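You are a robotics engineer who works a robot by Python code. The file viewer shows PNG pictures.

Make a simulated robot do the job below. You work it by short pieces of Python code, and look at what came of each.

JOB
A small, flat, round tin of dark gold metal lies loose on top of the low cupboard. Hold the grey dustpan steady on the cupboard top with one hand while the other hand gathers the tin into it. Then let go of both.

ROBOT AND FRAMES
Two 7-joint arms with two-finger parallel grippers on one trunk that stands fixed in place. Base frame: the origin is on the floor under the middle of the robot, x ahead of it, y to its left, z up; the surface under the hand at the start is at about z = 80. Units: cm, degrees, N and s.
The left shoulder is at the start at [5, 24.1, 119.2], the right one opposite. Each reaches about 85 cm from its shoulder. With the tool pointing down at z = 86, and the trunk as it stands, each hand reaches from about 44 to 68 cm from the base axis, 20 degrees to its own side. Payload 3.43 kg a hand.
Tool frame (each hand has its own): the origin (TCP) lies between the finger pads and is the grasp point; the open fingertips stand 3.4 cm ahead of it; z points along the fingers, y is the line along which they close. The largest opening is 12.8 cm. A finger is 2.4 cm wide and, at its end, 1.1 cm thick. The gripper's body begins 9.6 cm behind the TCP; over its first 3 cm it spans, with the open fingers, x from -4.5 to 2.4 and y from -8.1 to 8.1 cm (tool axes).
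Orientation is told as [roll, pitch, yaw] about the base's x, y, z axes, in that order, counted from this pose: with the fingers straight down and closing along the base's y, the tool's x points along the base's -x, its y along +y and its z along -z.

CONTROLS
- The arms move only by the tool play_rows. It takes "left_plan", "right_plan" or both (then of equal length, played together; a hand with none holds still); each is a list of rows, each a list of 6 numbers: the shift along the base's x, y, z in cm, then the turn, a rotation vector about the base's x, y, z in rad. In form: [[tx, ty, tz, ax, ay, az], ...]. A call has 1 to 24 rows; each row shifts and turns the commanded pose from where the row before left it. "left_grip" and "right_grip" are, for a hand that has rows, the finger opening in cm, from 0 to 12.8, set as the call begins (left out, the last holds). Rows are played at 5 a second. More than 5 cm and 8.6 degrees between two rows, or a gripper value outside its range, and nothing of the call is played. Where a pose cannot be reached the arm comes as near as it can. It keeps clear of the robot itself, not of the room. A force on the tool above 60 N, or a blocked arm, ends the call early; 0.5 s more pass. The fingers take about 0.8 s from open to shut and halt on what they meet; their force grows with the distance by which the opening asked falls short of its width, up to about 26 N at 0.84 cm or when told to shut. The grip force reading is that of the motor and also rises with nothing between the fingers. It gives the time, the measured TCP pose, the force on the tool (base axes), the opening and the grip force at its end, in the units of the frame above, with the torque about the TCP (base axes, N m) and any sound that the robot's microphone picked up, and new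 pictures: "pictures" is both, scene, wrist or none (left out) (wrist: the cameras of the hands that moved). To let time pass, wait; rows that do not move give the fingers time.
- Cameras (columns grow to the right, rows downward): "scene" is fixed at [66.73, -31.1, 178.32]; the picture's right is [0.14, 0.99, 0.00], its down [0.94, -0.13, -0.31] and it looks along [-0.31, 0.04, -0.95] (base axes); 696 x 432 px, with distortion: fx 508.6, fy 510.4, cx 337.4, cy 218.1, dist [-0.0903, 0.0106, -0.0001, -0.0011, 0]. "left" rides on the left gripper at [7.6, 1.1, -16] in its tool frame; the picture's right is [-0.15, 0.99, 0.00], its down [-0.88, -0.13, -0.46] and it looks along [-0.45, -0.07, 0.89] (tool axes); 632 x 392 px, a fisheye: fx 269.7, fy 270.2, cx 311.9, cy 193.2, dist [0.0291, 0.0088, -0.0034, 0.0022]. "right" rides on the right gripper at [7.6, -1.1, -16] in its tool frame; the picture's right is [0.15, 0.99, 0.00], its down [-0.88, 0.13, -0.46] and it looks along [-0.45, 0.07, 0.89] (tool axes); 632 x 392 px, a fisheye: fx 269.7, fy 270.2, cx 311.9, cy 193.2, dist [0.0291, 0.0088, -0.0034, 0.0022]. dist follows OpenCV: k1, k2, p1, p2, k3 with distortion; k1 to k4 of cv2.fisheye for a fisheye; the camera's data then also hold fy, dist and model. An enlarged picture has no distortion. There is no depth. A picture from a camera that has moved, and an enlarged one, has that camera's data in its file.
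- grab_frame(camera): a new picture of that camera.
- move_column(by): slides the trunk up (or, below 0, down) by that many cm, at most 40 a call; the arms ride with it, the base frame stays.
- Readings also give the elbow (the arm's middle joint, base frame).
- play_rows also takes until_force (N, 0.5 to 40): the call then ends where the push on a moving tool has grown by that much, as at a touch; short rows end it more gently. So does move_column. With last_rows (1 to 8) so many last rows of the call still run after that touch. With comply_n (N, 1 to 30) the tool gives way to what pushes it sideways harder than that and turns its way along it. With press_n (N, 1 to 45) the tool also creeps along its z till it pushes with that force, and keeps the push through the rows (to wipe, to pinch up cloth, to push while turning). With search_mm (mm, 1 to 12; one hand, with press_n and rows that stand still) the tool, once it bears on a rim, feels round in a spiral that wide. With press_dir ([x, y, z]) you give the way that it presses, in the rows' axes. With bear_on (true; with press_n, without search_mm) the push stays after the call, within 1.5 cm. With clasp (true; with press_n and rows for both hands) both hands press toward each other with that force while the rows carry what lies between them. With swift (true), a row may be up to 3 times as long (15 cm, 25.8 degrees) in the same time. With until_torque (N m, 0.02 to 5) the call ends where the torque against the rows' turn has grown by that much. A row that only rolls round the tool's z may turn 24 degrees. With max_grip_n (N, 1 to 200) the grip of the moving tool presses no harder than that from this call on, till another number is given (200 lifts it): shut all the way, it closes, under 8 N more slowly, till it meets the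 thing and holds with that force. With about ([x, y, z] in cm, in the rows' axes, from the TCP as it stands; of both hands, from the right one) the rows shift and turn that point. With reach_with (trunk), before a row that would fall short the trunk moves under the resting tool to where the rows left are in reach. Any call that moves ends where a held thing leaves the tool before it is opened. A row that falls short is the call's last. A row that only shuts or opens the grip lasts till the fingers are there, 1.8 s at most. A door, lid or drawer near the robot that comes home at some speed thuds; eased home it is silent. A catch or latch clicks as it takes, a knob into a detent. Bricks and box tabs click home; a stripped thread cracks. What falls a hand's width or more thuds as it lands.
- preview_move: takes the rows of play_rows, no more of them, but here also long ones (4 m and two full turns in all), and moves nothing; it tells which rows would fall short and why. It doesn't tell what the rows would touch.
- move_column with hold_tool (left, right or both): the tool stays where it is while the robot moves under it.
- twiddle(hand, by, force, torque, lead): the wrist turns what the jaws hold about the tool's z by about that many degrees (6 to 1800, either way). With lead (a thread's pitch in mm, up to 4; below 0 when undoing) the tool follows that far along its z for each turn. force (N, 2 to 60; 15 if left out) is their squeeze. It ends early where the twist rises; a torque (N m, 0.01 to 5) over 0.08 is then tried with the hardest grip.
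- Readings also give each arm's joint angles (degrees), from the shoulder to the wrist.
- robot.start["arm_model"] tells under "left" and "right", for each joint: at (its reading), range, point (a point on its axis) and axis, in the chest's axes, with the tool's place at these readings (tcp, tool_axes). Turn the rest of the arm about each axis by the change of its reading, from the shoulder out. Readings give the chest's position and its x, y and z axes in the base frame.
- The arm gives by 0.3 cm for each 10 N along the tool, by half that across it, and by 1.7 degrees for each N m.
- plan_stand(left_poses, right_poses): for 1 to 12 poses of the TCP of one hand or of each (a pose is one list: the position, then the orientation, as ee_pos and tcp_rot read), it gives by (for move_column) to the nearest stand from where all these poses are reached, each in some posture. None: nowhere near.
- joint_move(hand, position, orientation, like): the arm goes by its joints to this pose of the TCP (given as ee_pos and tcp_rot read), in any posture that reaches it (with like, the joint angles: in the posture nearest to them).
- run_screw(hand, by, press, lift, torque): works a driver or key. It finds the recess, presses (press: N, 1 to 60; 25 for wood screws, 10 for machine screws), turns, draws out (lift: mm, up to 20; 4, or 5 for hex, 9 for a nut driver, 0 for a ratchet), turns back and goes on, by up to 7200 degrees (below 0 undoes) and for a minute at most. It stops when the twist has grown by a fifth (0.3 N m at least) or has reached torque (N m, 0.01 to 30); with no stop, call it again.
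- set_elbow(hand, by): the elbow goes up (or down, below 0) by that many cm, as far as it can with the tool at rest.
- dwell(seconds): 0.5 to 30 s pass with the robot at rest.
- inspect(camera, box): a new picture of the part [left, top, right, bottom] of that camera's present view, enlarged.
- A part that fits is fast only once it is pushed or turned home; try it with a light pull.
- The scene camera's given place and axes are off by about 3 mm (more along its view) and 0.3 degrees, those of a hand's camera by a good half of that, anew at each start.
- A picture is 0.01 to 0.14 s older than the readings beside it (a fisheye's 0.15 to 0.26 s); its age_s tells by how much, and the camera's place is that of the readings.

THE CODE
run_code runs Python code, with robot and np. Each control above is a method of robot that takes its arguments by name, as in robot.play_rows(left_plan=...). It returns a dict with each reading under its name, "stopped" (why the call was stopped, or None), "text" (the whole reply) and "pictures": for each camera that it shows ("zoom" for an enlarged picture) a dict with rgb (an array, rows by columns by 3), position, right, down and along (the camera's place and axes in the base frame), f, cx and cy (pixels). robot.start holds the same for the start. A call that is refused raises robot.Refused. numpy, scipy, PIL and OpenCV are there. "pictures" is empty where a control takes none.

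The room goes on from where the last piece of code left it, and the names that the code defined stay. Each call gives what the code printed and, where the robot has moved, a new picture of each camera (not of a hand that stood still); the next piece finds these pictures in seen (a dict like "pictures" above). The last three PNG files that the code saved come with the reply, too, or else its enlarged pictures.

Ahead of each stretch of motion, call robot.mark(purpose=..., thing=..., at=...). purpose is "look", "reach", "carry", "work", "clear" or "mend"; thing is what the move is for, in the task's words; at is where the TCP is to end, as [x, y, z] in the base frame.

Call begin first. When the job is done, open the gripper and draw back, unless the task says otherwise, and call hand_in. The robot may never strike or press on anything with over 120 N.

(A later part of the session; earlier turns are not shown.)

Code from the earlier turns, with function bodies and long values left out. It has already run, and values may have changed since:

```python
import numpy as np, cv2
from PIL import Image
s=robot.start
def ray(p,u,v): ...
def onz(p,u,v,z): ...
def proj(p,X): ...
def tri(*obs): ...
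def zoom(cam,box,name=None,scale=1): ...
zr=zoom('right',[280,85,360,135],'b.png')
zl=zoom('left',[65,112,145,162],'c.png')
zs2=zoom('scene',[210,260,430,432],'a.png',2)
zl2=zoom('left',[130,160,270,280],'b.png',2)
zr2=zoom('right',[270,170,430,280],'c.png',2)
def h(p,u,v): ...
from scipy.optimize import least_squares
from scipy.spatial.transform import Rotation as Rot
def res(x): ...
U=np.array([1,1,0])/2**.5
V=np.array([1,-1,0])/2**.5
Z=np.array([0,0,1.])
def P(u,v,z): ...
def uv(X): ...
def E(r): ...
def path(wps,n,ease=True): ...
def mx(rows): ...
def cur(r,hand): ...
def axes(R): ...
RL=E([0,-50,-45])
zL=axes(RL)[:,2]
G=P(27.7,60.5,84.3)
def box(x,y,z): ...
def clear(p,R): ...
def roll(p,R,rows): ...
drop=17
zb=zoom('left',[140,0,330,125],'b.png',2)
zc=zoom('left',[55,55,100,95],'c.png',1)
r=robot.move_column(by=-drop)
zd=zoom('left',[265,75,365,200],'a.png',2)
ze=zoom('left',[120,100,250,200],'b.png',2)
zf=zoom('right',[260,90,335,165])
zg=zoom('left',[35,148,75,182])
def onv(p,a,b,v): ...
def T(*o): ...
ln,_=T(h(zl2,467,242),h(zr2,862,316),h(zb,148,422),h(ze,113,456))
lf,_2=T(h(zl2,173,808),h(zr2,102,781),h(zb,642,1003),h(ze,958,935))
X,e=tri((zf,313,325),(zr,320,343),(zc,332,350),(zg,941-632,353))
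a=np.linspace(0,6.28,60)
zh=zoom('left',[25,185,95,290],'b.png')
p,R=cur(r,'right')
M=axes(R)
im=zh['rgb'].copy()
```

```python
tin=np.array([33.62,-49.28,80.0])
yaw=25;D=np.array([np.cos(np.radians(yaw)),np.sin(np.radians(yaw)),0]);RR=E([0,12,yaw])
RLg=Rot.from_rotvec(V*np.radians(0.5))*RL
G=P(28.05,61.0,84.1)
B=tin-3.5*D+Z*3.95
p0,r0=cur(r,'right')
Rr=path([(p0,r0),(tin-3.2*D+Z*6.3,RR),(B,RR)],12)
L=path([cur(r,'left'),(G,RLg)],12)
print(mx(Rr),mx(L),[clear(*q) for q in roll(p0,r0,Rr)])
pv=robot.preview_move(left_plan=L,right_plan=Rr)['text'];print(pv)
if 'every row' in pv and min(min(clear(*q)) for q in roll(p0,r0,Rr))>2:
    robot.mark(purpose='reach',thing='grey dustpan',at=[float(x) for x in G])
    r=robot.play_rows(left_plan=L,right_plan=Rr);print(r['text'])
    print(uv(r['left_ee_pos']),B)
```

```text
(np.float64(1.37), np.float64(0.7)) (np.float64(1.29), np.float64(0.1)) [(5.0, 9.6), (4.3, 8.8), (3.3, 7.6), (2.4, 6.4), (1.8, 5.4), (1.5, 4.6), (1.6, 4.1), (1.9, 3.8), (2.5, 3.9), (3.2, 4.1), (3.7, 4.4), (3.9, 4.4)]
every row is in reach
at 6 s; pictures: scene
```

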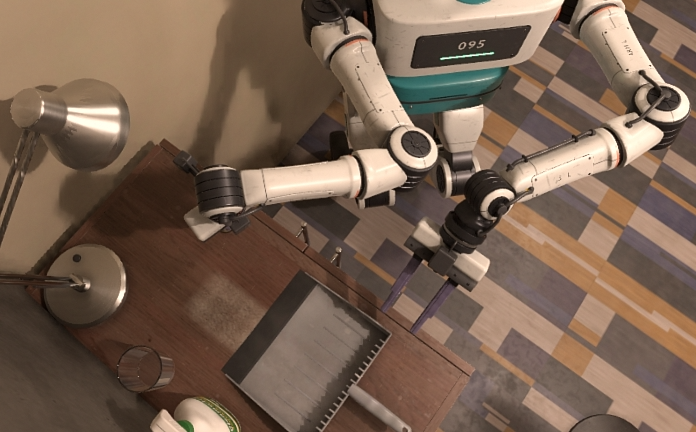

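```python
Rr=path([(p0,r0),(np.array([33.6,-48.2,86.8]),E([0,12,27])),(tin-3.2*D+Z*5.8,RR),(B,RR)],12)
print(mx(Rr),[clear(*q) for q in roll(p0,r0,Rr)]);print([(round(float((q[0]-tin)@D),1),round(float(q[0][2]-3.58),1)) for q in roll(p0,r0,Rr)])
pv=robot.preview_move(left_plan=L,right_plan=Rr)['text'];print(pv)
if 'every row' in pv and min(min(clear(*q)) for q in roll(p0,r0,Rr))>2:
    robot.mark(purpose='reach',thing='grey dustpan',at=[float(x) for x in G])
    r=robot.play_rows(left_plan=L,right_plan=Rr);print(r['text'])
    print(uv(r['left_ee_pos']),B)
```

```text
(np.float64(1.37), np.float64(0.8)) [(5.2, 9.8), (5.0, 9.5), (4.8, 9.0), (4.5, 8.3), (4.1, 7.6), (3.7, 6.7), (3.0, 5.5), (2.5, 4.4), (2.6, 4.0), (3.2, 4.1), (3.7, 4.3), (3.9, 4.4)]
[(3.2, 86.4), (2.9, 85.8), (2.4, 85.0), (1.6, 84.1), (0.8, 83.4), (-0.1, 83.0), (-1.4, 82.8), (-2.6, 82.5), (-3.2, 82.1), (-3.4, 81.3), (-3.5, 80.6), (-3.5, 80.4)]
every row is in reach
clock: 9.0
left_ee_pos: [63.06, -23.33, 83.95]
left_tcp_rot: [0.4, -49.9, -45.5]
left_force: [0.2, 0.1, 0.4]
left_torque: [-0.01, -0.02, -0.02]
left_opening: 5.06
left_grip_force: 0.0
left_joint angles: [91.0, -13.5, -99.5, 49.5, 74.5, -36.8, 29.5]
left_elbow: [34.67, 14.87, 102.55]
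right_ee_pos: [30.46, -50.63, 83.82]
right_tcp_rot: [-0.1, 12.1, 24.8]
right_force: [-0.1, 0.1, 0.8]
right_torque: [0.04, -0.01, -0.01]
right_opening: 2.24
right_grip_force: 0.0
right_joint angles: [86.1, -12.8, 77.6, 108.5, 79.6, 95.8, 58.2]
right_elbow: [35.59, -19.13, 100.9]
left joints allow a turn about the tool's z of: [200.0, -150.0]
right joints allow a turn about the tool's z of: [110.0, -300.0]
trunk travel left (down, up): [-19.3, 20.8]
chest position: [0.04, 0.0, 102.29]
chest axes: [[1.0, 0.0, 0.0], [0.0, 1.0, 0.0], [0.0, 0.0, 1.0]]
[28.09 61.09 83.95] [ 30.44792275 -50.75916392  83.95      ]
at 9 s; pictures: scene, right, left
```

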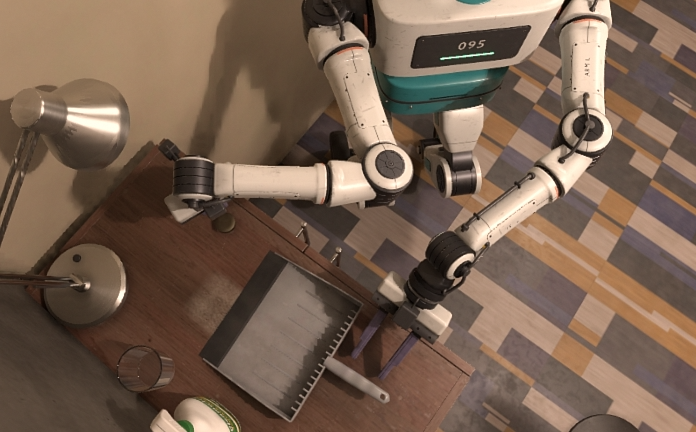

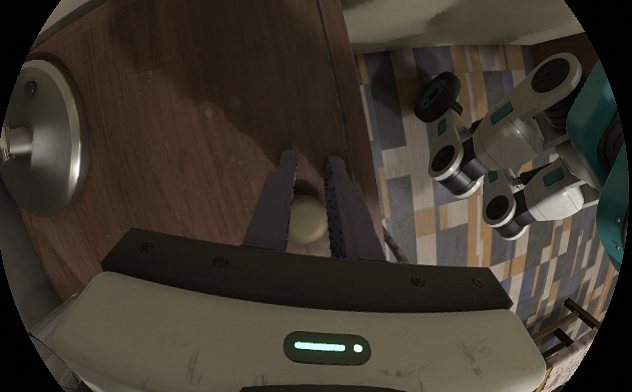

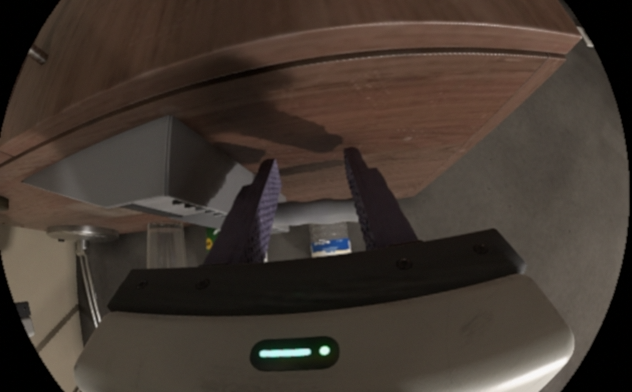

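```python
S2=seen['scene']
zs6=zoom('scene',[185,240,410,432],'a.png',2)
zl6=zoom('left',[130,100,380,260],'b.png',2)
zl7=zoom('left',[10,140,130,240],'c.png',2)
g=robot.grab_frame(camera='scene');print(g['text'])
print(np.abs(cv2.GaussianBlur(g['pictures']['scene']['rgb'].astype(float),(0,0),2)-cv2.GaussianBlur(S2['rgb'].astype(float),(0,0),2)).max())
```

```text
taken
1.310600292436078
at 9 s; pictures: a.png, b.png, c.png
```

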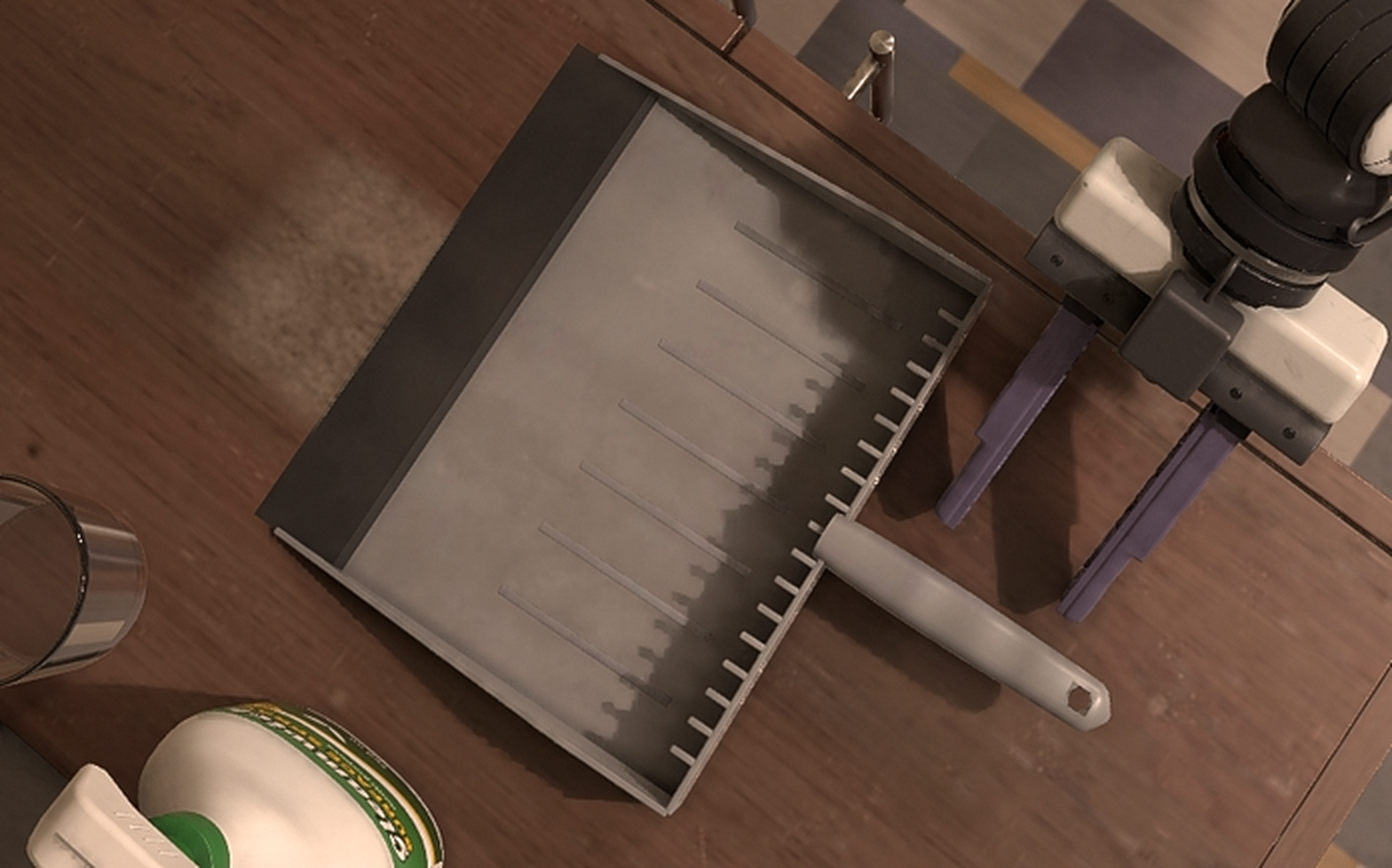

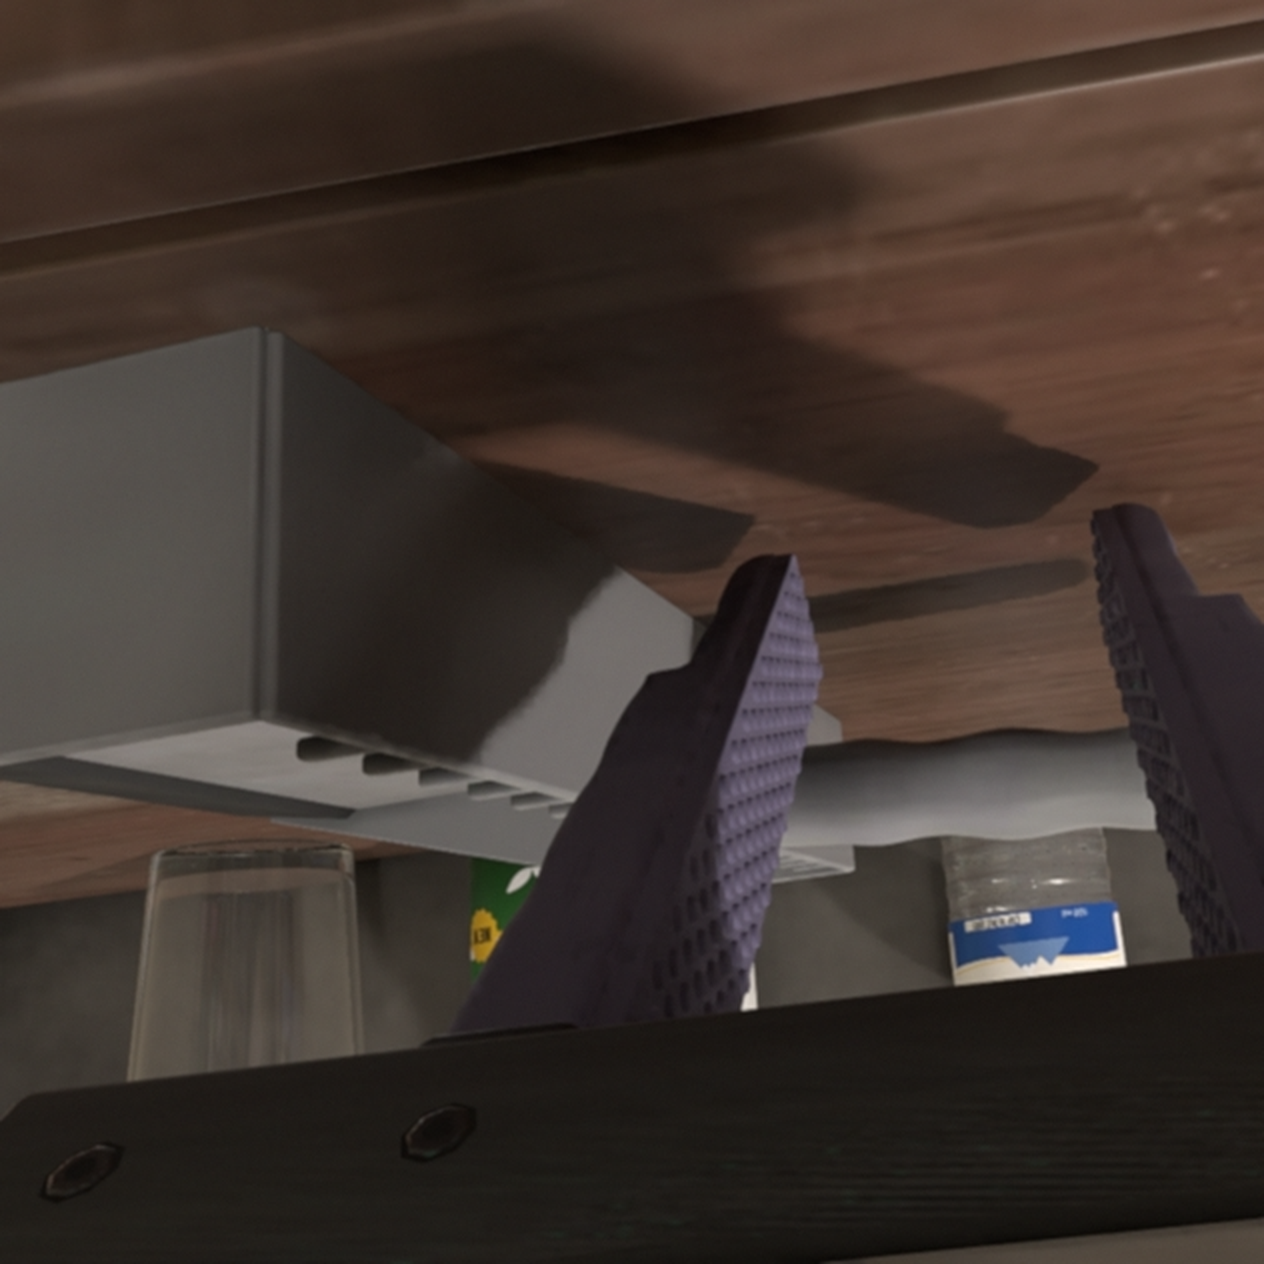

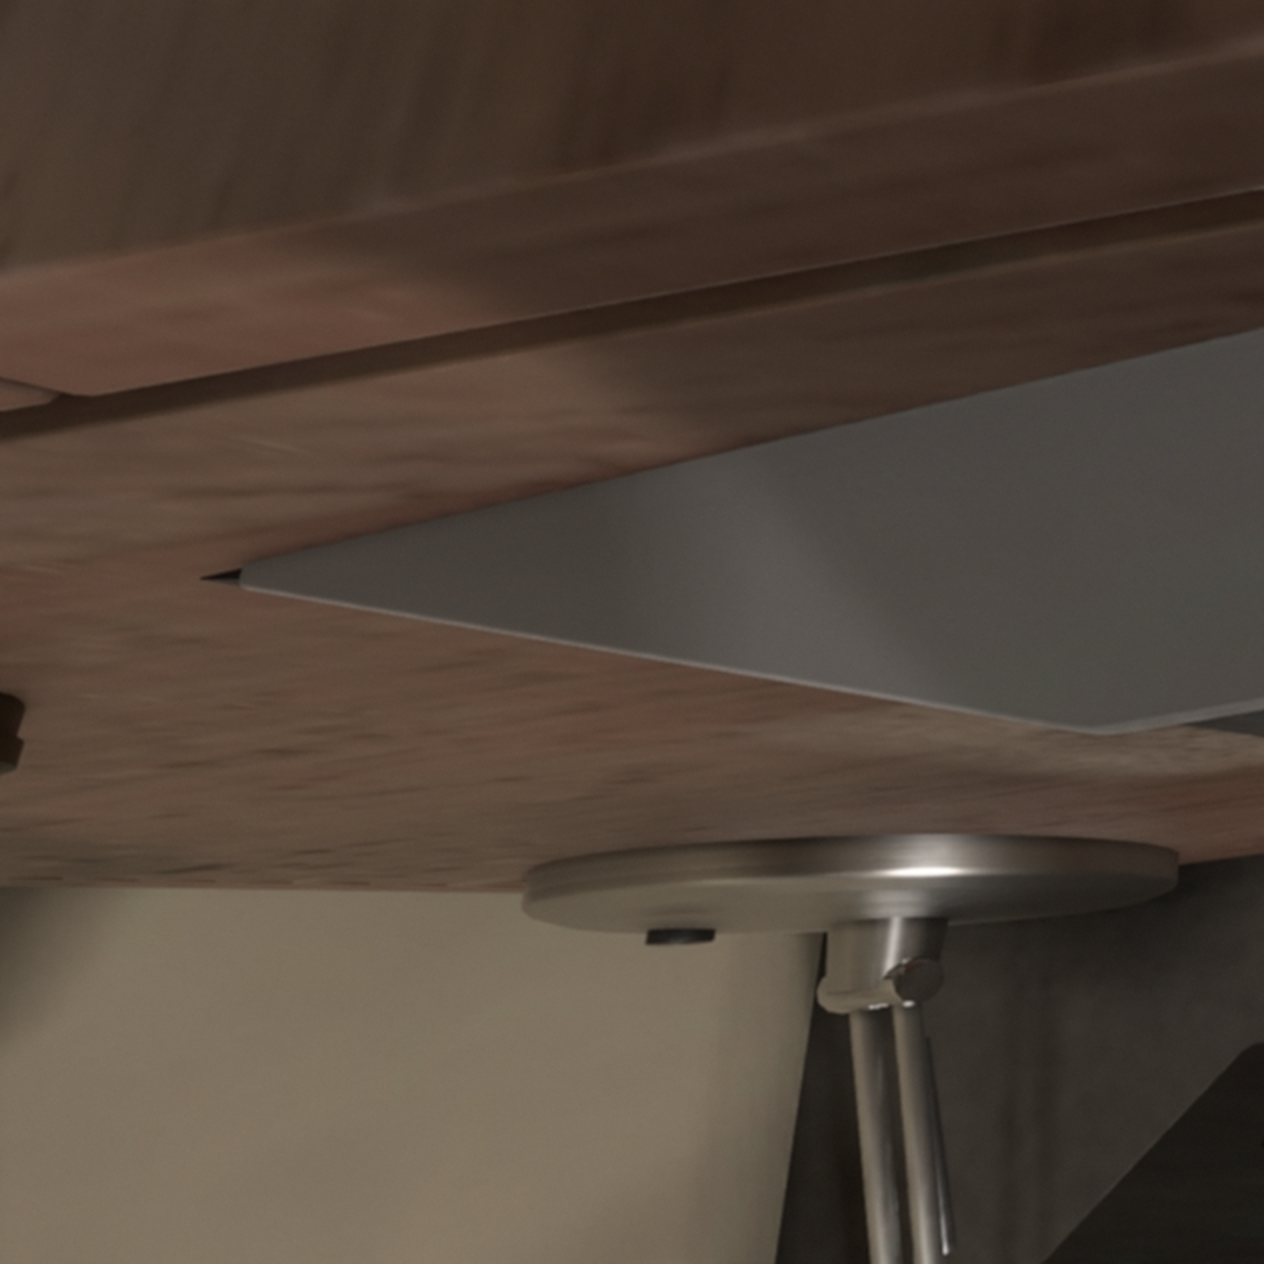

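```python
# scene bias from the old, well-known corners
old=[(h(zs2,599,45),P(6.71,56.97,80.02)),(h(zs2,201,550),P(6.73,81.15,80.05)),(h(zs2,1052,366),P(28.28,57.01,84.72))]
bs=[X-onz(*o,X[2]) for o,X in old];print(np.round(bs,2));bias=np.mean(bs,0)
n1=onz(*h(zs6,578,43),80.02)+bs[0];n2=onz(*h(zs6,255,514),80.05)+bs[1];n3=onz(*h(zs6,990,284),84.72)+bs[2];n4=onz(*h(zs6,668,812),84.72)+bs[2]
print([uv(n) for n in (n1,n2,n3,n4)])
print(T(h(zs6,990,284),h(zl6,262,719)),T(h(zs6,668,812),h(zl6,850,871)),uv(onz(*h(zl6,270,329),79.9)))
print('left cam u at v:',onv(*h(zl6,262,719),uv(n3)[1]),onv(*h(zl6,850,871),uv(n4)[1]),onv(*h(zl7,201,578),uv(n1)[1]))
for a,b in((n1,n2),(n3,n4),(n1,n3),(n2,n4)): print(np.degrees(np.arctan2(*(b-a)[1::-1])).round(2),np.linalg.norm((b-a)[:2]).round(2))
print('centre shift',uv((n1+n2+n3+n4)/4)[:2]-np.array([17.5,69.1]))
```

```text
[[ 0.48 -0.16  0.  ]
 [ 0.53 -0.17  0.  ]
 [ 0.51 -0.1   0.  ]]
[array([-0.53, 57.5 , 80.02]), array([ 1.57, 81.64, 80.05]), array([20.97, 55.79, 84.72]), array([22.98, 79.75, 84.72])]
(array([20.85, 55.49, 84.81]), [0.19, 0.19]) (array([22.91, 79.35, 84.81]), [0.22, 0.22]) [20.91 55.73 79.9 ]
left cam u at v: [20.87 55.79 84.73] [23.06 79.75 84.77] [-0.52 57.5  79.98]
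-40.02 24.23
-40.21 24.05
49.55 21.57
50.04 21.49
centre shift [-6.25 -0.43]
at 9 s; pictures: none, as the robot has not moved
```

```python
a2=np.radians(49.9);U2=np.array([np.cos(a2),np.sin(a2),0]);V2=np.array([np.sin(a2),-np.cos(a2),0])
C2=P(20.89,55.77,0);LIP=P(-0.53,57.5,0)
G2=C2+4.0*V2-0.22*U2+Z*84.1
RL2=Rot.from_rotvec(V2*np.radians(0.5))*E([0,-50,-40.1])
AM=s['arm_model']
def fk(hand,q,chest):
    m=AM[hand];Rm=np.eye(3);t=np.zeros(3);pts=[]
    for i in range(7):
        p=np.array(m['point'][i]);ax=np.array(m['axis'][i]);pts.append(Rm@p+t)
        Ri=Rot.from_rotvec(ax*np.radians(q[i]-m['at'][i])).as_matrix()
        t=t+Rm@(p-Ri@p);Rm=Rm@Ri
    return np.array(pts)+chest,Rm@np.array(m['tcp'])+t+chest,Rm@np.array(m['tool_axes']).T
ch=np.array(r['chest position'])
for hd in('left','right'):
    pts,tc,M=fk(hd,r[hd+'_joint angles'],ch);print(hd,tc.round(1),pts[3].round(1),pts[5].round(1))
def ik(hand,p,R,q0,ez=None):
    rg=np.array(AM[hand]['range']);M0=axes(R)
    def f(q):
        pts,tc,M=fk(hand,q,ch)
        return np.r_[tc-p,30*Rot.from_matrix(M@M0.T).as_rotvec(),0.1*(pts[3][2]-ez) if ez else 0,0.002*(q-q0)]
    o=least_squares(f,np.clip(q0,rg[:,0]+.1,rg[:,1]-.1),bounds=(rg[:,0],rg[:,1]));return o.x,np.linalg.norm(o.fun[:6])
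def chain(hand,q):
    pts,tc,M=fk(hand,q,ch)
    return np.vstack([np.linspace(pts[1],pts[3],12),np.linspace(pts[3],pts[5],12),np.linspace(pts[5],tc-10*M[:,2],6)])
from scipy.spatial.distance import cdist
qL,e=ik('left',G2,RL2,np.array(r['left_joint angles']));print(qL.round(),e,uv(fk('left',qL,ch)[0][5]))
for up in (0,10,14,18,22):
    q=np.array(r['right_joint angles'],float);out=[]
    q,e=ik('right',*cur(r,'right'),q,100.9+up)
    for sd,tl in ((-3.5,12),(3,8),(10,4),(16,4),(21,4)):
        q,e=ik('right',tin+sd*D+Z*4,E([0,tl,yaw]),q)
        out.append((sd,round(e,1),cdist(chain('right',q),chain('left',qL)).min().round(1),uv(fk('right',q,ch)[0][3]).round().tolist(),q.round().tolist()))
    print(up);[print('  ',o) for o in out]
pl,rl=cur(r,'left')
L=path([(pl,rl),(pl+Z*5.4-V*2.0-U*0.6,rl),(G2+Z*5.3-V2*2+U2*0.6,RL2),(G2,RL2)],14)
print(robot.preview_move(left_plan=L)['text'])
```

```text
left [ 63.  -23.3  84. ] [ 34.7  15.  102.5] [ 50.2 -10.6  99.2]
right [ 30.5 -50.7  83.9] [ 35.7 -19.2 100.6] [ 35.  -48.5 106.9]
[  93.  -19. -102.   58.   60.  -44.   55.] 0.0009348323090605929 [19.33 41.77 99.27]
0
   (-3.5, np.float64(0.0), np.float64(8.4), [12.0, 39.0, 101.0], [87.0, -13.0, 78.0, 108.0, 79.0, 95.0, 58.0])
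   (3, np.float64(0.0), np.float64(8.4), [13.0, 37.0, 102.0], [88.0, -16.0, 79.0, 102.0, 82.0, 98.0, 68.0])
   (10, np.float64(0.0), np.float64(8.3), [13.0, 36.0, 103.0], [90.0, -19.0, 80.0, 94.0, 85.0, 99.0, 78.0])
   (16, np.float64(0.0), np.float64(8.3), [13.0, 36.0, 103.0], [90.0, -19.0, 81.0, 83.0, 87.0, 99.0, 90.0])
   (21, np.float64(0.0), np.float64(8.1), [13.0, 37.0, 103.0], [91.0, -17.0, 81.0, 72.0, 88.0, 99.0, 100.0])
10
   (-3.5, np.float64(0.0), np.float64(14.9), [11.0, 38.0, 111.0], [107.0, -13.0, 98.0, 108.0, 64.0, 76.0, 64.0])
   (3, np.float64(0.0), np.float64(14.6), [12.0, 36.0, 111.0], [107.0, -16.0, 100.0, 102.0, 67.0, 80.0, 73.0])
   (10, np.float64(0.0), np.float64(14.3), [12.0, 35.0, 111.0], [107.0, -18.0, 102.0, 94.0, 70.0, 82.0, 82.0])
   (16, np.float64(0.0), np.float64(13.0), [13.0, 36.0, 110.0], [105.0, -18.0, 102.0, 83.0, 71.0, 85.0, 93.0])
   (21, np.float64(0.0), np.float64(12.0), [12.0, 36.0, 109.0], [104.0, -17.0, 103.0, 72.0, 71.0, 87.0, 102.0])
14
   (-3.5, np.float64(0.0), np.float64(19.0), [9.0, 37.0, 115.0], [115.0, -12.0, 106.0, 108.0, 57.0, 69.0, 69.0])
   (3, np.float64(0.0), np.float64(18.3), [10.0, 36.0, 115.0], [115.0, -15.0, 108.0, 102.0, 60.0, 72.0, 76.0])
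   (10, np.float64(0.0), np.float64(17.2), [11.0, 35.0, 114.0], [114.0, -16.0, 111.0, 94.0, 63.0, 75.0, 85.0])
   (16, np.float64(0.0), np.float64(15.4), [12.0, 36.0, 113.0], [112.0, -17.0, 112.0, 83.0, 63.0, 79.0, 95.0])
   (21, np.float64(0.0), np.float64(14.1), [11.0, 37.0, 112.0], [109.0, -15.0, 112.0, 72.0, 63.0, 82.0, 105.0])
18
   (-3.5, np.float64(0.0), np.float64(23.3), [7.0, 37.0, 119.0], [124.0, -9.0, 114.0, 108.0, 48.0, 61.0, 75.0])
   (3, np.float64(0.0), np.float64(21.9), [8.0, 36.0, 118.0], [123.0, -11.0, 117.0, 102.0, 51.0, 65.0, 82.0])
   (10, np.float64(0.0), np.float64(20.2), [9.0, 36.0, 118.0], [122.0, -13.0, 120.0, 94.0, 54.0, 68.0, 89.0])
   (16, np.float64(0.0), np.float64(17.9), [10.0, 36.0, 116.0], [118.0, -14.0, 121.0, 83.0, 54.0, 73.0, 99.0])
   (21, np.float64(0.0), np.float64(16.3), [10.0, 37.0, 114.0], [115.0, -13.0, 122.0, 72.0, 54.0, 77.0, 108.0])
22
   (-3.5, np.float64(0.0), np.float64(27.5), [3.0, 37.0, 123.0], [133.0, -4.0, 123.0, 108.0, 35.0, 54.0, 85.0])
   (3, np.float64(0.0), np.float64(25.6), [4.0, 36.0, 122.0], [132.0, -6.0, 127.0, 102.0, 39.0, 58.0, 90.0])
   (10, np.float64(0.0), np.float64(23.5), [6.0, 36.0, 121.0], [130.0, -7.0, 131.0, 94.0, 42.0, 61.0, 97.0])
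   (16, np.float64(0.0), np.float64(20.2), [7.0, 37.0, 119.0], [125.0, -9.0, 132.0, 83.0, 43.0, 66.0, 105.0])
   (21, np.float64(0.0), np.float64(18.0), [8.0, 38.0, 117.0], [120.0, -8.0, 133.0, 72.0, 43.0, 71.0, 113.0])
left hand would fall short: row 9, 10 (row 9: the arm would meet the other arm; short by 0.5 cm and 1.0 degrees; no clear posture reaches the last pose from here; it does with the tool turned by [-7.0, 6.0, -12.0] degrees about the base axes; with reach_with the robot looks for a place from which the rows are in reach)
at 9 s; pictures: scene
```

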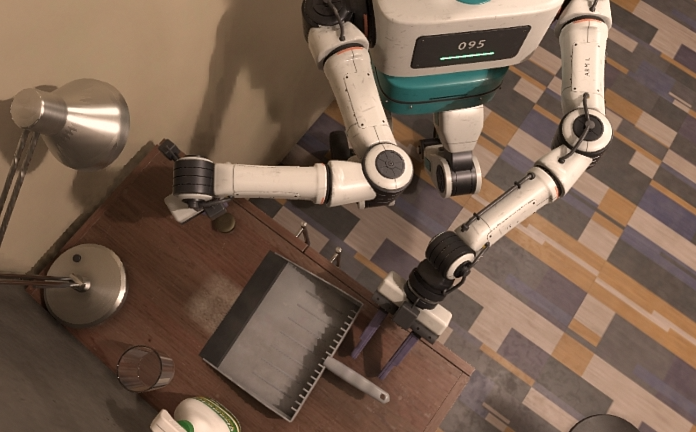

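```python
robot.mark(purpose='mend',thing='grey dustpan',at=[float(x) for x in r['right_ee_pos']])
r=robot.set_elbow(hand='right',by=18);print(r['text'])
pl,rl=cur(r,'left')
L=path([(pl,rl),(pl+Z*5.0-V*1.8-U*0.7,rl),((pl+G2)/2+Z*5.7-V*2.2,E([0.2,-50,-42.8])),(G2+Z*4.9-V2*2+U2*0.5,RL2),(G2,RL2)],16)
for p_,R_ in roll(pl,rl,L):
    M=axes(R_);c=p_+M@np.array([1.2,-3.05,3.4]);print(round((c-C2)@U2,1),round((c-C2)@V2,1),round(c[2],1),end=' | ')
pv=robot.preview_move(left_plan=L)['text'];print(pv,mx(L))
g=robot.grab_frame(camera='scene')['pictures']['scene']
dd=np.abs(cv2.GaussianBlur(g['rgb'].astype(float),(0,0),1.5)-cv2.GaussianBlur(S2['rgb'].astype(float),(0,0),1.5))[345:425,195:310].max();print('pan diff',dd)
if 'every row' in pv and dd<15 and not r['stopped']:
    robot.mark(purpose='mend',thing='grey dustpan',at=[float(x) for x in G2])
    r=robot.play_rows(left_plan=L);print(r['text'],G2)
```

```text
clock: 10.6
left_ee_pos: [63.08, -23.28, 83.93]
left_tcp_rot: [0.4, -49.9, -45.6]
left_force: [0.3, 0.4, -0.3]
left_torque: [0.03, 0.01, -0.01]
left_opening: 5.06
left_grip_force: 0.1
left_joint angles: [92.0, -13.6, -101.3, 49.6, 76.1, -36.0, 30.0]
left_elbow: [34.65, 14.82, 103.2]
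right_ee_pos: [30.47, -50.64, 83.81]
right_tcp_rot: [-0.1, 12.1, 24.9]
right_force: [-0.4, 0.2, 0.2]
right_torque: [0.01, -0.02, 0.02]
right_opening: 2.24
right_grip_force: 0.0
right_joint angles: [123.3, -9.0, 113.7, 108.4, 48.7, 61.6, 74.8]
right_elbow: [31.2, -20.88, 118.22]
trunk travel left (down, up): [-19.3, 20.8]
chest position: [0.03, -0.04, 102.19]
chest axes: [[1.0, 0.0, -0.0001], [0.0, 1.0, 0.0], [0.0001, 0.0, 1.0]]
3.6 7.4 81.1 | 3.8 7.2 81.8 | 3.8 6.9 82.8 | 3.7 6.5 84.1 | 3.4 6.0 85.3 | 2.9 5.5 85.9 | 1.7 4.9 86.4 | 0.3 4.4 86.6 | -1.3 3.9 86.4 | -2.6 3.7 86.0 | -3.1 4.1 85.4 | -3.4 4.5 84.3 | -3.5 5.0 83.0 | -3.4 5.4 81.9 | -3.3 5.7 81.2 | -3.2 5.8 81.0 | every row is in reach (np.float64(1.68), np.float64(1.2))
pan diff 3.9080711966714787
clock: 14.7
left_ee_pos: [56.97, -27.35, 84.25]
left_tcp_rot: [1.1, -50.1, -40.7]
left_force: [-0.5, -0.6, 0.6]
left_torque: [0.01, -0.01, 0.0]
left_opening: 5.06
left_grip_force: 0.0
left_joint angles: [86.3, -17.8, -90.7, 58.3, 50.3, -50.9, 49.7]
left_elbow: [33.69, 12.76, 100.12]
right_ee_pos: [30.48, -50.62, 83.83]
right_tcp_rot: [-0.1, 12.1, 24.9]
right_force: [0.1, -0.3, -0.5]
right_torque: [0.03, 0.0, -0.03]
right_opening: 2.24
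right_grip_force: 0.0
right_joint angles: [123.9, -8.9, 114.1, 108.5, 48.1, 61.2, 75.2]
right_elbow: [30.86, -20.86, 118.45]
left joints allow a turn about the tool's z of: [20.0, 0.0]
trunk travel left (down, up): [-19.3, 20.8]
chest position: [-0.02, 0.03, 102.28]
chest axes: [[1.0, 0.0, 0.0], [0.0, 1.0, 0.0], [0.0, 0.0, 1.0]] [ 57.12478425 -27.40866176  84.1       ]
at 15 s; pictures: scene, left
```

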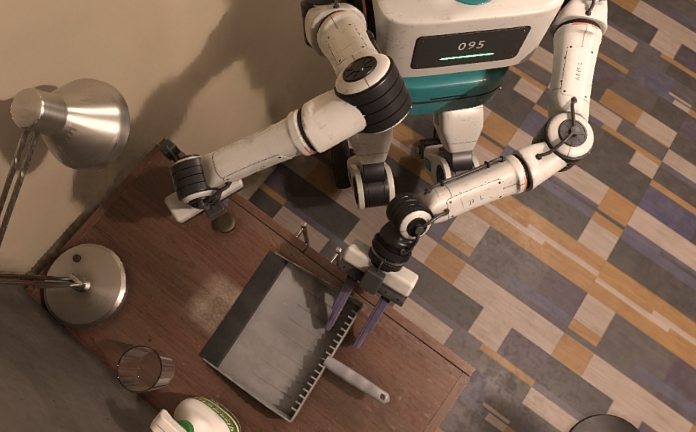

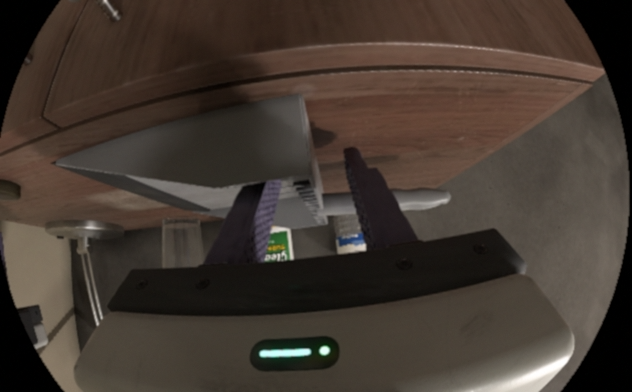

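```python
zA=zoom('left',[40,130,130,200])
robot.mark(purpose='reach',thing='grey dustpan',at=[float(x) for x in G2])
r=robot.play_rows(left_plan=[[0]*6],left_grip=0,max_grip_n=18);print(r['text'])
zB=zoom('left',[40,130,130,200])
Image.fromarray(np.hstack([zA['rgb'],zB['rgb']])).save('a.png')
zC=zoom('left',[230,80,400,250],'b.png')
zD=zoom('scene',[185,240,410,432],'c.png',2)
```

```text
clock: 17.1
left_ee_pos: [57.0, -27.4, 84.25]
left_tcp_rot: [0.6, -50.2, -40.2]
left_force: [0.8, 0.2, -0.4]
left_mean force: [-0.11, 0.24, 0.04]
left_torque: [-0.1, 0.31, -0.12]
left_opening: 0.29
left_grip_force: 15.7
left_joint angles: [86.1, -17.8, -90.5, 58.1, 50.4, -50.8, 49.7]
left_elbow: [33.88, 12.43, 100.26]
right_ee_pos: [30.47, -50.62, 83.83]
right_tcp_rot: [-0.1, 12.1, 24.9]
right_force: [-0.4, 0.3, 0.1]
right_mean force: [0.0, 0.01, -0.24]
right_torque: [-0.01, 0.03, 0.01]
right_opening: 2.24
right_grip_force: 0.1
right_joint angles: [123.9, -8.9, 114.1, 108.5, 48.1, 61.2, 75.2]
right_elbow: [30.86, -20.86, 118.45]
left joints allow a turn about the tool's z of: [20.0, 0.0]
trunk travel left (down, up): [-19.3, 20.8]
chest position: [-0.02, 0.03, 102.28]
chest axes: [[1.0, 0.0, 0.0], [0.0, 1.0, -0.0001], [0.0, 0.0001, 1.0]]
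at 17 s; pictures: scene, left, a.png, b.png, c.png
```

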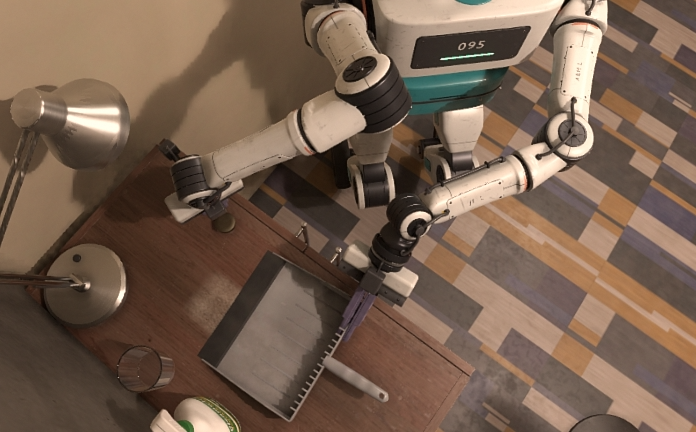

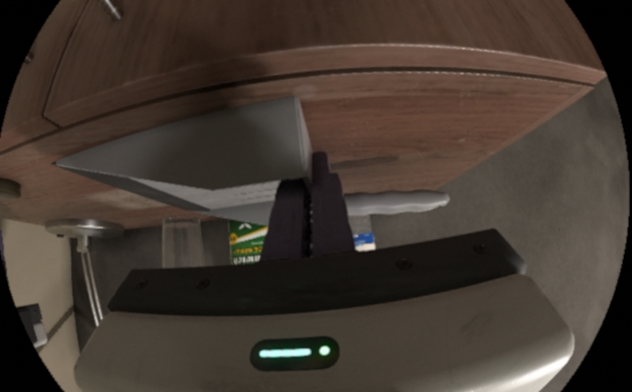

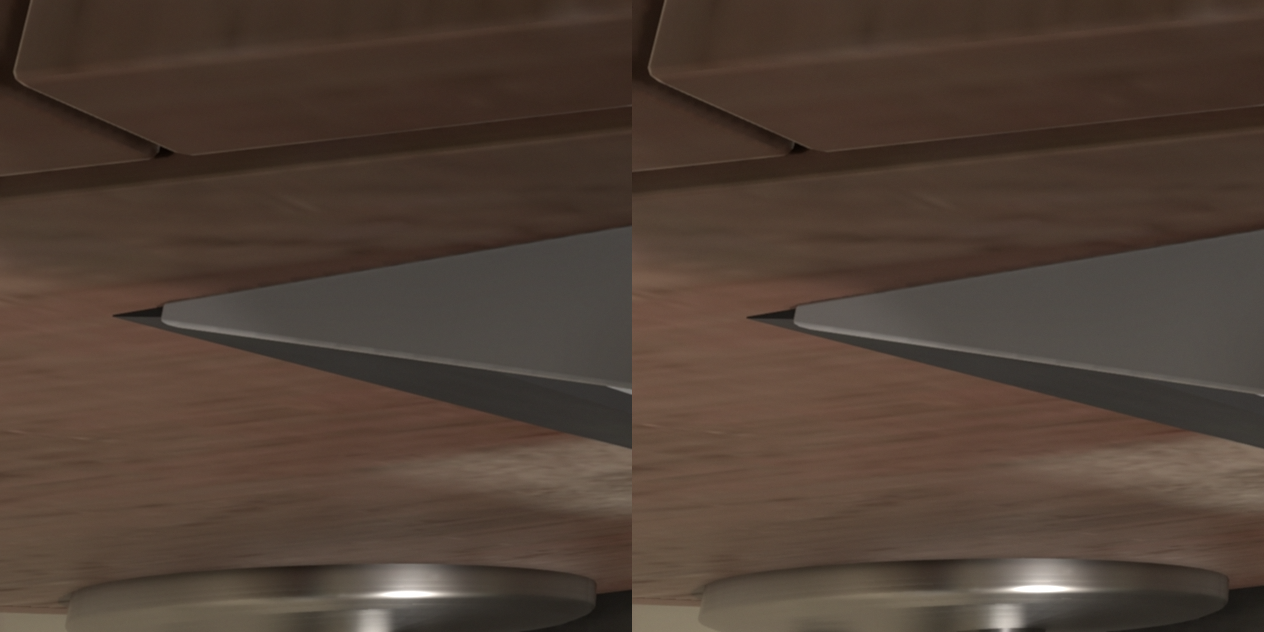

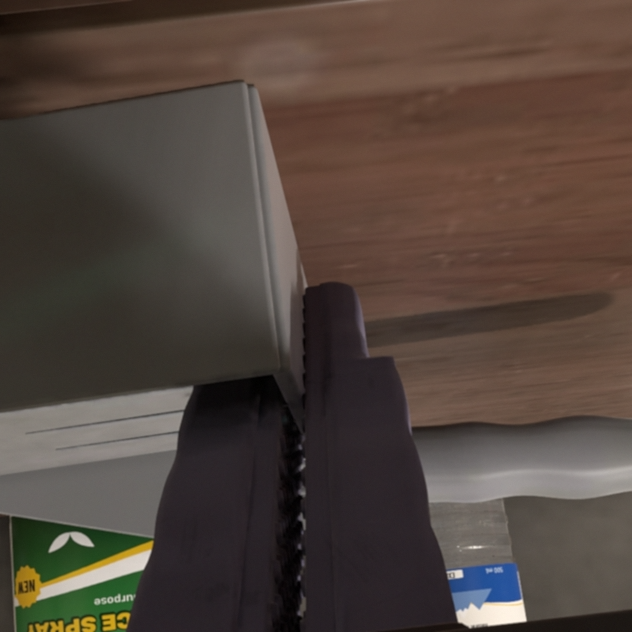

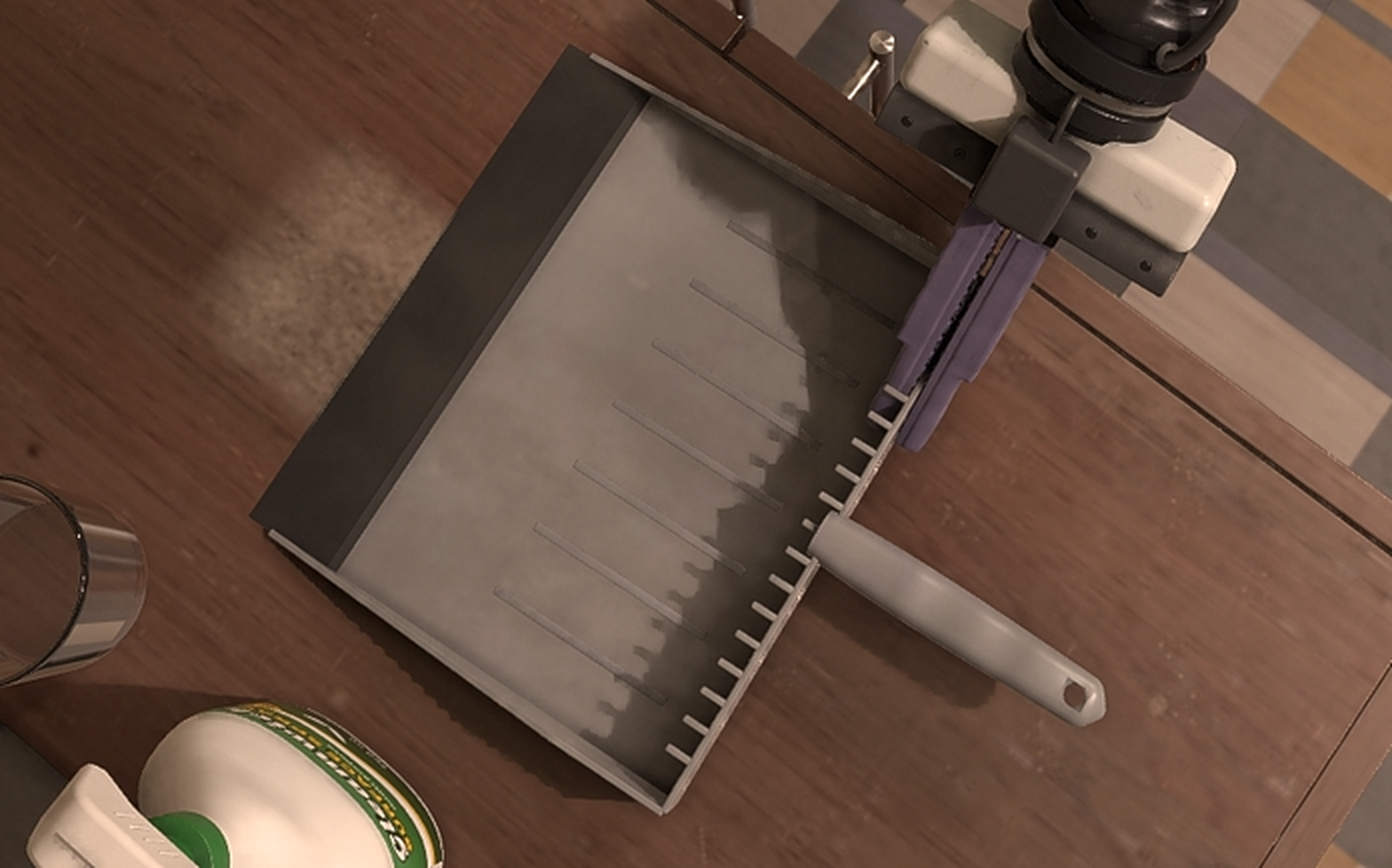

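```python
n1=onz(*h(zD,569,43),80.02)+bs[0];n2=onz(*h(zD,249,516),80.05)+bs[1]
V2=(n2-n1)*[1,1,0];V2/=np.linalg.norm(V2);U2=np.array([-V2[1],V2[0],0]);LIP=n1*[1,1,0]
def ab(X): X=np.array(X)-LIP;return np.round([X@U2,X@V2,X[2]],2)
print('tin',ab(tin))
robot.mark(purpose='work',thing='grey dustpan',at=[57.0,-27.4,84.1])
r=robot.play_rows(left_plan=[[0,0,-0.12,0,0,0]]);print(r['left_ee_pos'],r['left_tcp_rot'],r['left_force'],r['left_torque'],r['left_opening'])
def sweep_pose(sd):
    tl=np.interp(sd,[-3,7],[12,5]);R_=E([0,tl,yaw]);M=axes(R_)
    c=tin+sd*D;a=(c-LIP)@U2
    z=80.3+0.72*np.clip((a+1.0)/4.25,0,1)-0.3*np.clip((a-7.4)/1.2,0,1)
    c[2]=z
    return c-M@np.array([-1.2,0,3.4]),R_
sds=np.linspace(-3.03,21.6,25)
ps=[(B,RR)]+[sweep_pose(x) for x in sds[1:]]
SW=[list(map(float,np.r_[ps[i+1][0]-ps[i][0],(ps[i+1][1]*ps[i][1].inv()).as_rotvec()])) for i in range(24)]
print([ab(p_[0]).tolist() for p_ in ps]);print(min(min(clear(*q)) for q in ps))
print(robot.preview_move(right_plan=SW)['text'])
zE=zoom('right',[260,140,370,255],'a.png');print(proj(zE,tin+Z*1.2))
zF=zoom('left',[0,90,320,250],'b.png',2)
```

```text
tin [-10.25  -0.09  80.  ]
[56.99, -27.47, 84.28] [0.4, -50.1, -40.2] [0.8, 0.5, 2.2] [-0.21, 0.16, 0.02] 0.29
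[[-13.41, -1.59, 83.95], [-12.52, -1.17, 83.87], [-11.64, -0.75, 83.86], [-10.75, -0.33, 83.86], [-9.86, 0.09, 83.85], [-8.98, 0.51, 83.84], [-8.09, 0.94, 83.83], [-7.2, 1.36, 83.82], [-6.31, 1.78, 83.81], [-5.43, 2.2, 83.8], [-4.53, 2.62, 83.79], [-3.6, 3.07, 83.79], [-2.68, 3.51, 83.79], [-1.75, 3.95, 83.8], [-0.82, 4.39, 83.96], [0.1, 4.83, 84.12], [1.03, 5.27, 84.27], [1.96, 5.71, 84.43], [2.89, 6.15, 84.51], [3.81, 6.59, 84.51], [4.74, 7.03, 84.51], [5.67, 7.47, 84.51], [6.59, 7.91, 84.51], [7.52, 8.35, 84.28], [8.45, 8.79, 84.21]]
3.9
every row is in reach
[[253.39501714 439.1393402 ]]
at 18 s; pictures: scene, a.png, b.png
```

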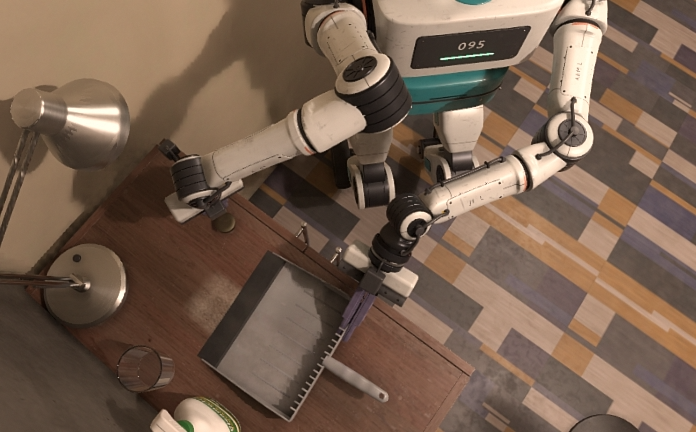

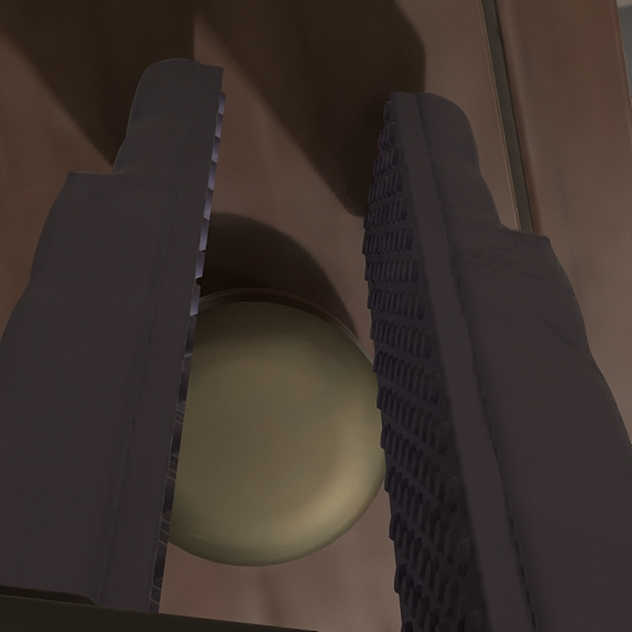

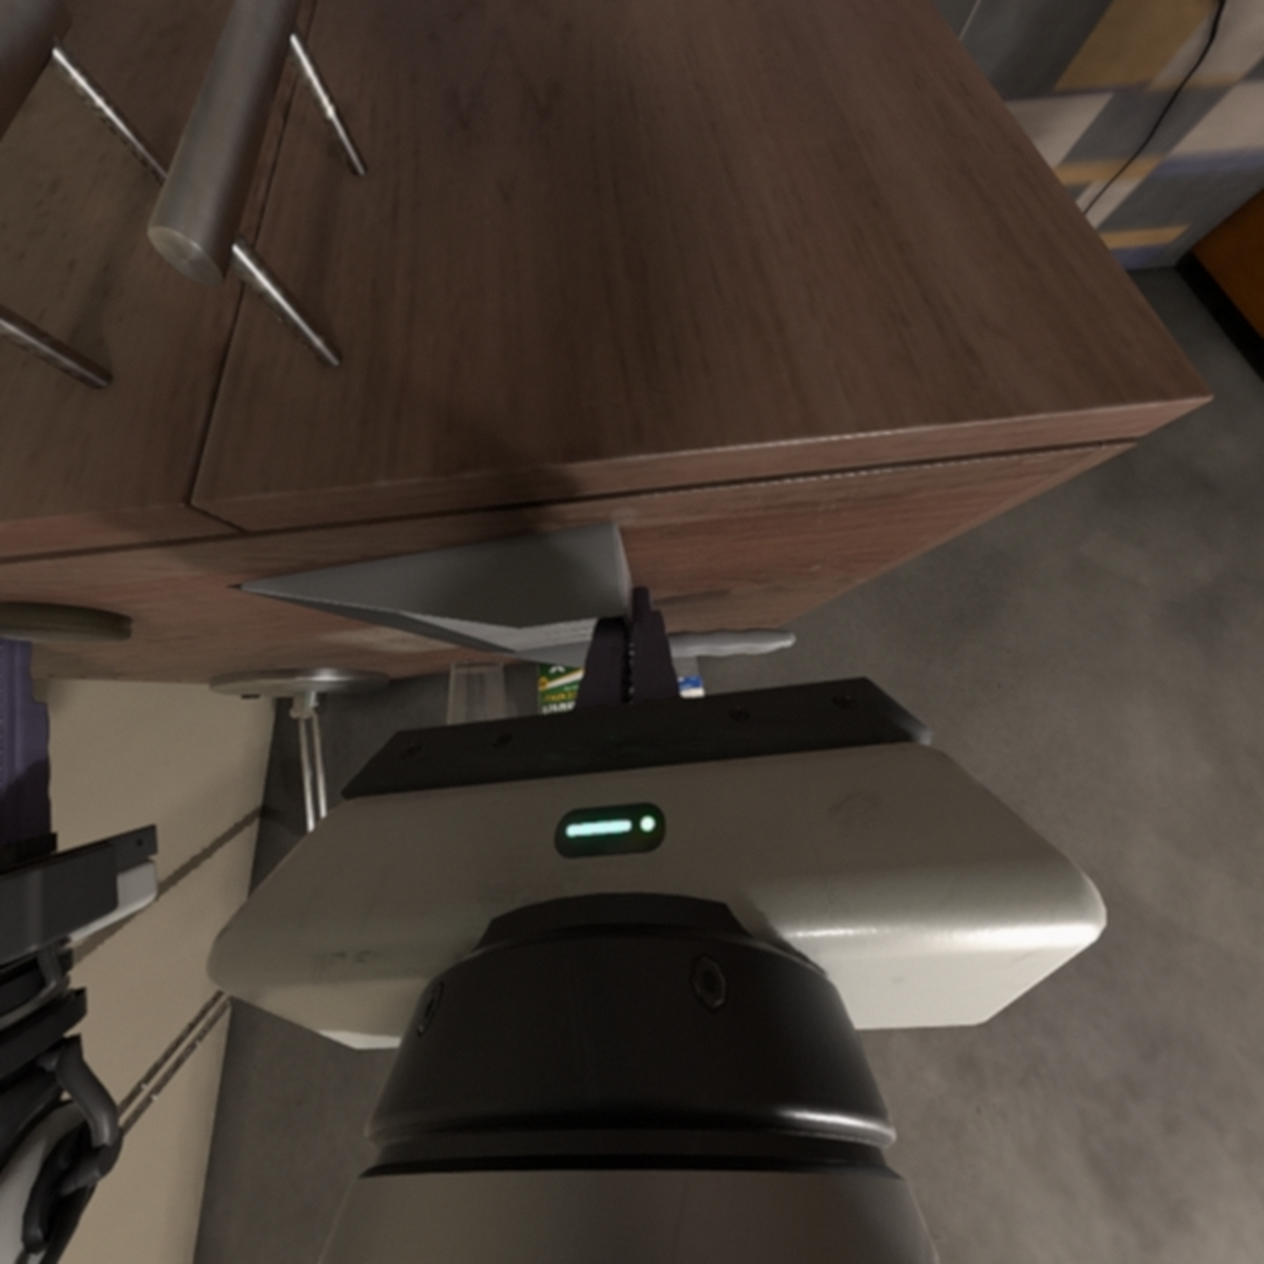

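```python
SW[0][2]+=0.07
robot.mark(purpose='work',thing='tin',at=[float(x) for x in ps[-1][0]])
r=robot.play_rows(right_plan=SW,until_force=8);print(r['text'],ab(r['right_ee_pos']))
zE=zoom('right',[245,110,385,260],'a.png')
zF=zoom('left',[50,120,290,270],'b.png',2)
```

```text
clock: 23.0
left_ee_pos: [57.4, -27.17, 84.18]
left_tcp_rot: [0.3, -49.9, -39.3]
left_force: [1.1, 2.2, 1.4]
left_torque: [-0.13, 0.08, 0.1]
left_opening: 0.29
left_grip_force: 15.5
left_joint angles: [86.2, -17.7, -90.2, 57.8, 50.6, -51.2, 49.7]
left_elbow: [33.9, 12.78, 99.73]
right_ee_pos: [40.19, -46.27, 83.88]
right_tcp_rot: [0.1, 5.4, 24.8]
right_force: [-1.9, -1.8, -0.2]
right_torque: [-0.03, 0.02, -0.04]
right_opening: 2.28
right_grip_force: 0.6
right_joint angles: [122.4, -12.2, 118.8, 97.9, 53.3, 67.6, 86.3]
right_elbow: [31.36, -19.48, 117.66]
right joints allow a turn about the tool's z of: [90.0, -280.0]
trunk travel left (down, up): [-19.2, 20.9]
chest position: [0.08, -0.02, 102.13]
chest axes: [[1.0, 0.0, 0.0], [0.0, 1.0, -0.0001], [0.0, 0.0001, 1.0]]
stopped in row 12 (right hand): the force on the tool changed by as much as was asked; the commanded pose now lies on the row's line, as far along as the tool got [-3.74  3.05 83.88]
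at 23 s; pictures: scene, right, left, a.png, b.png
```

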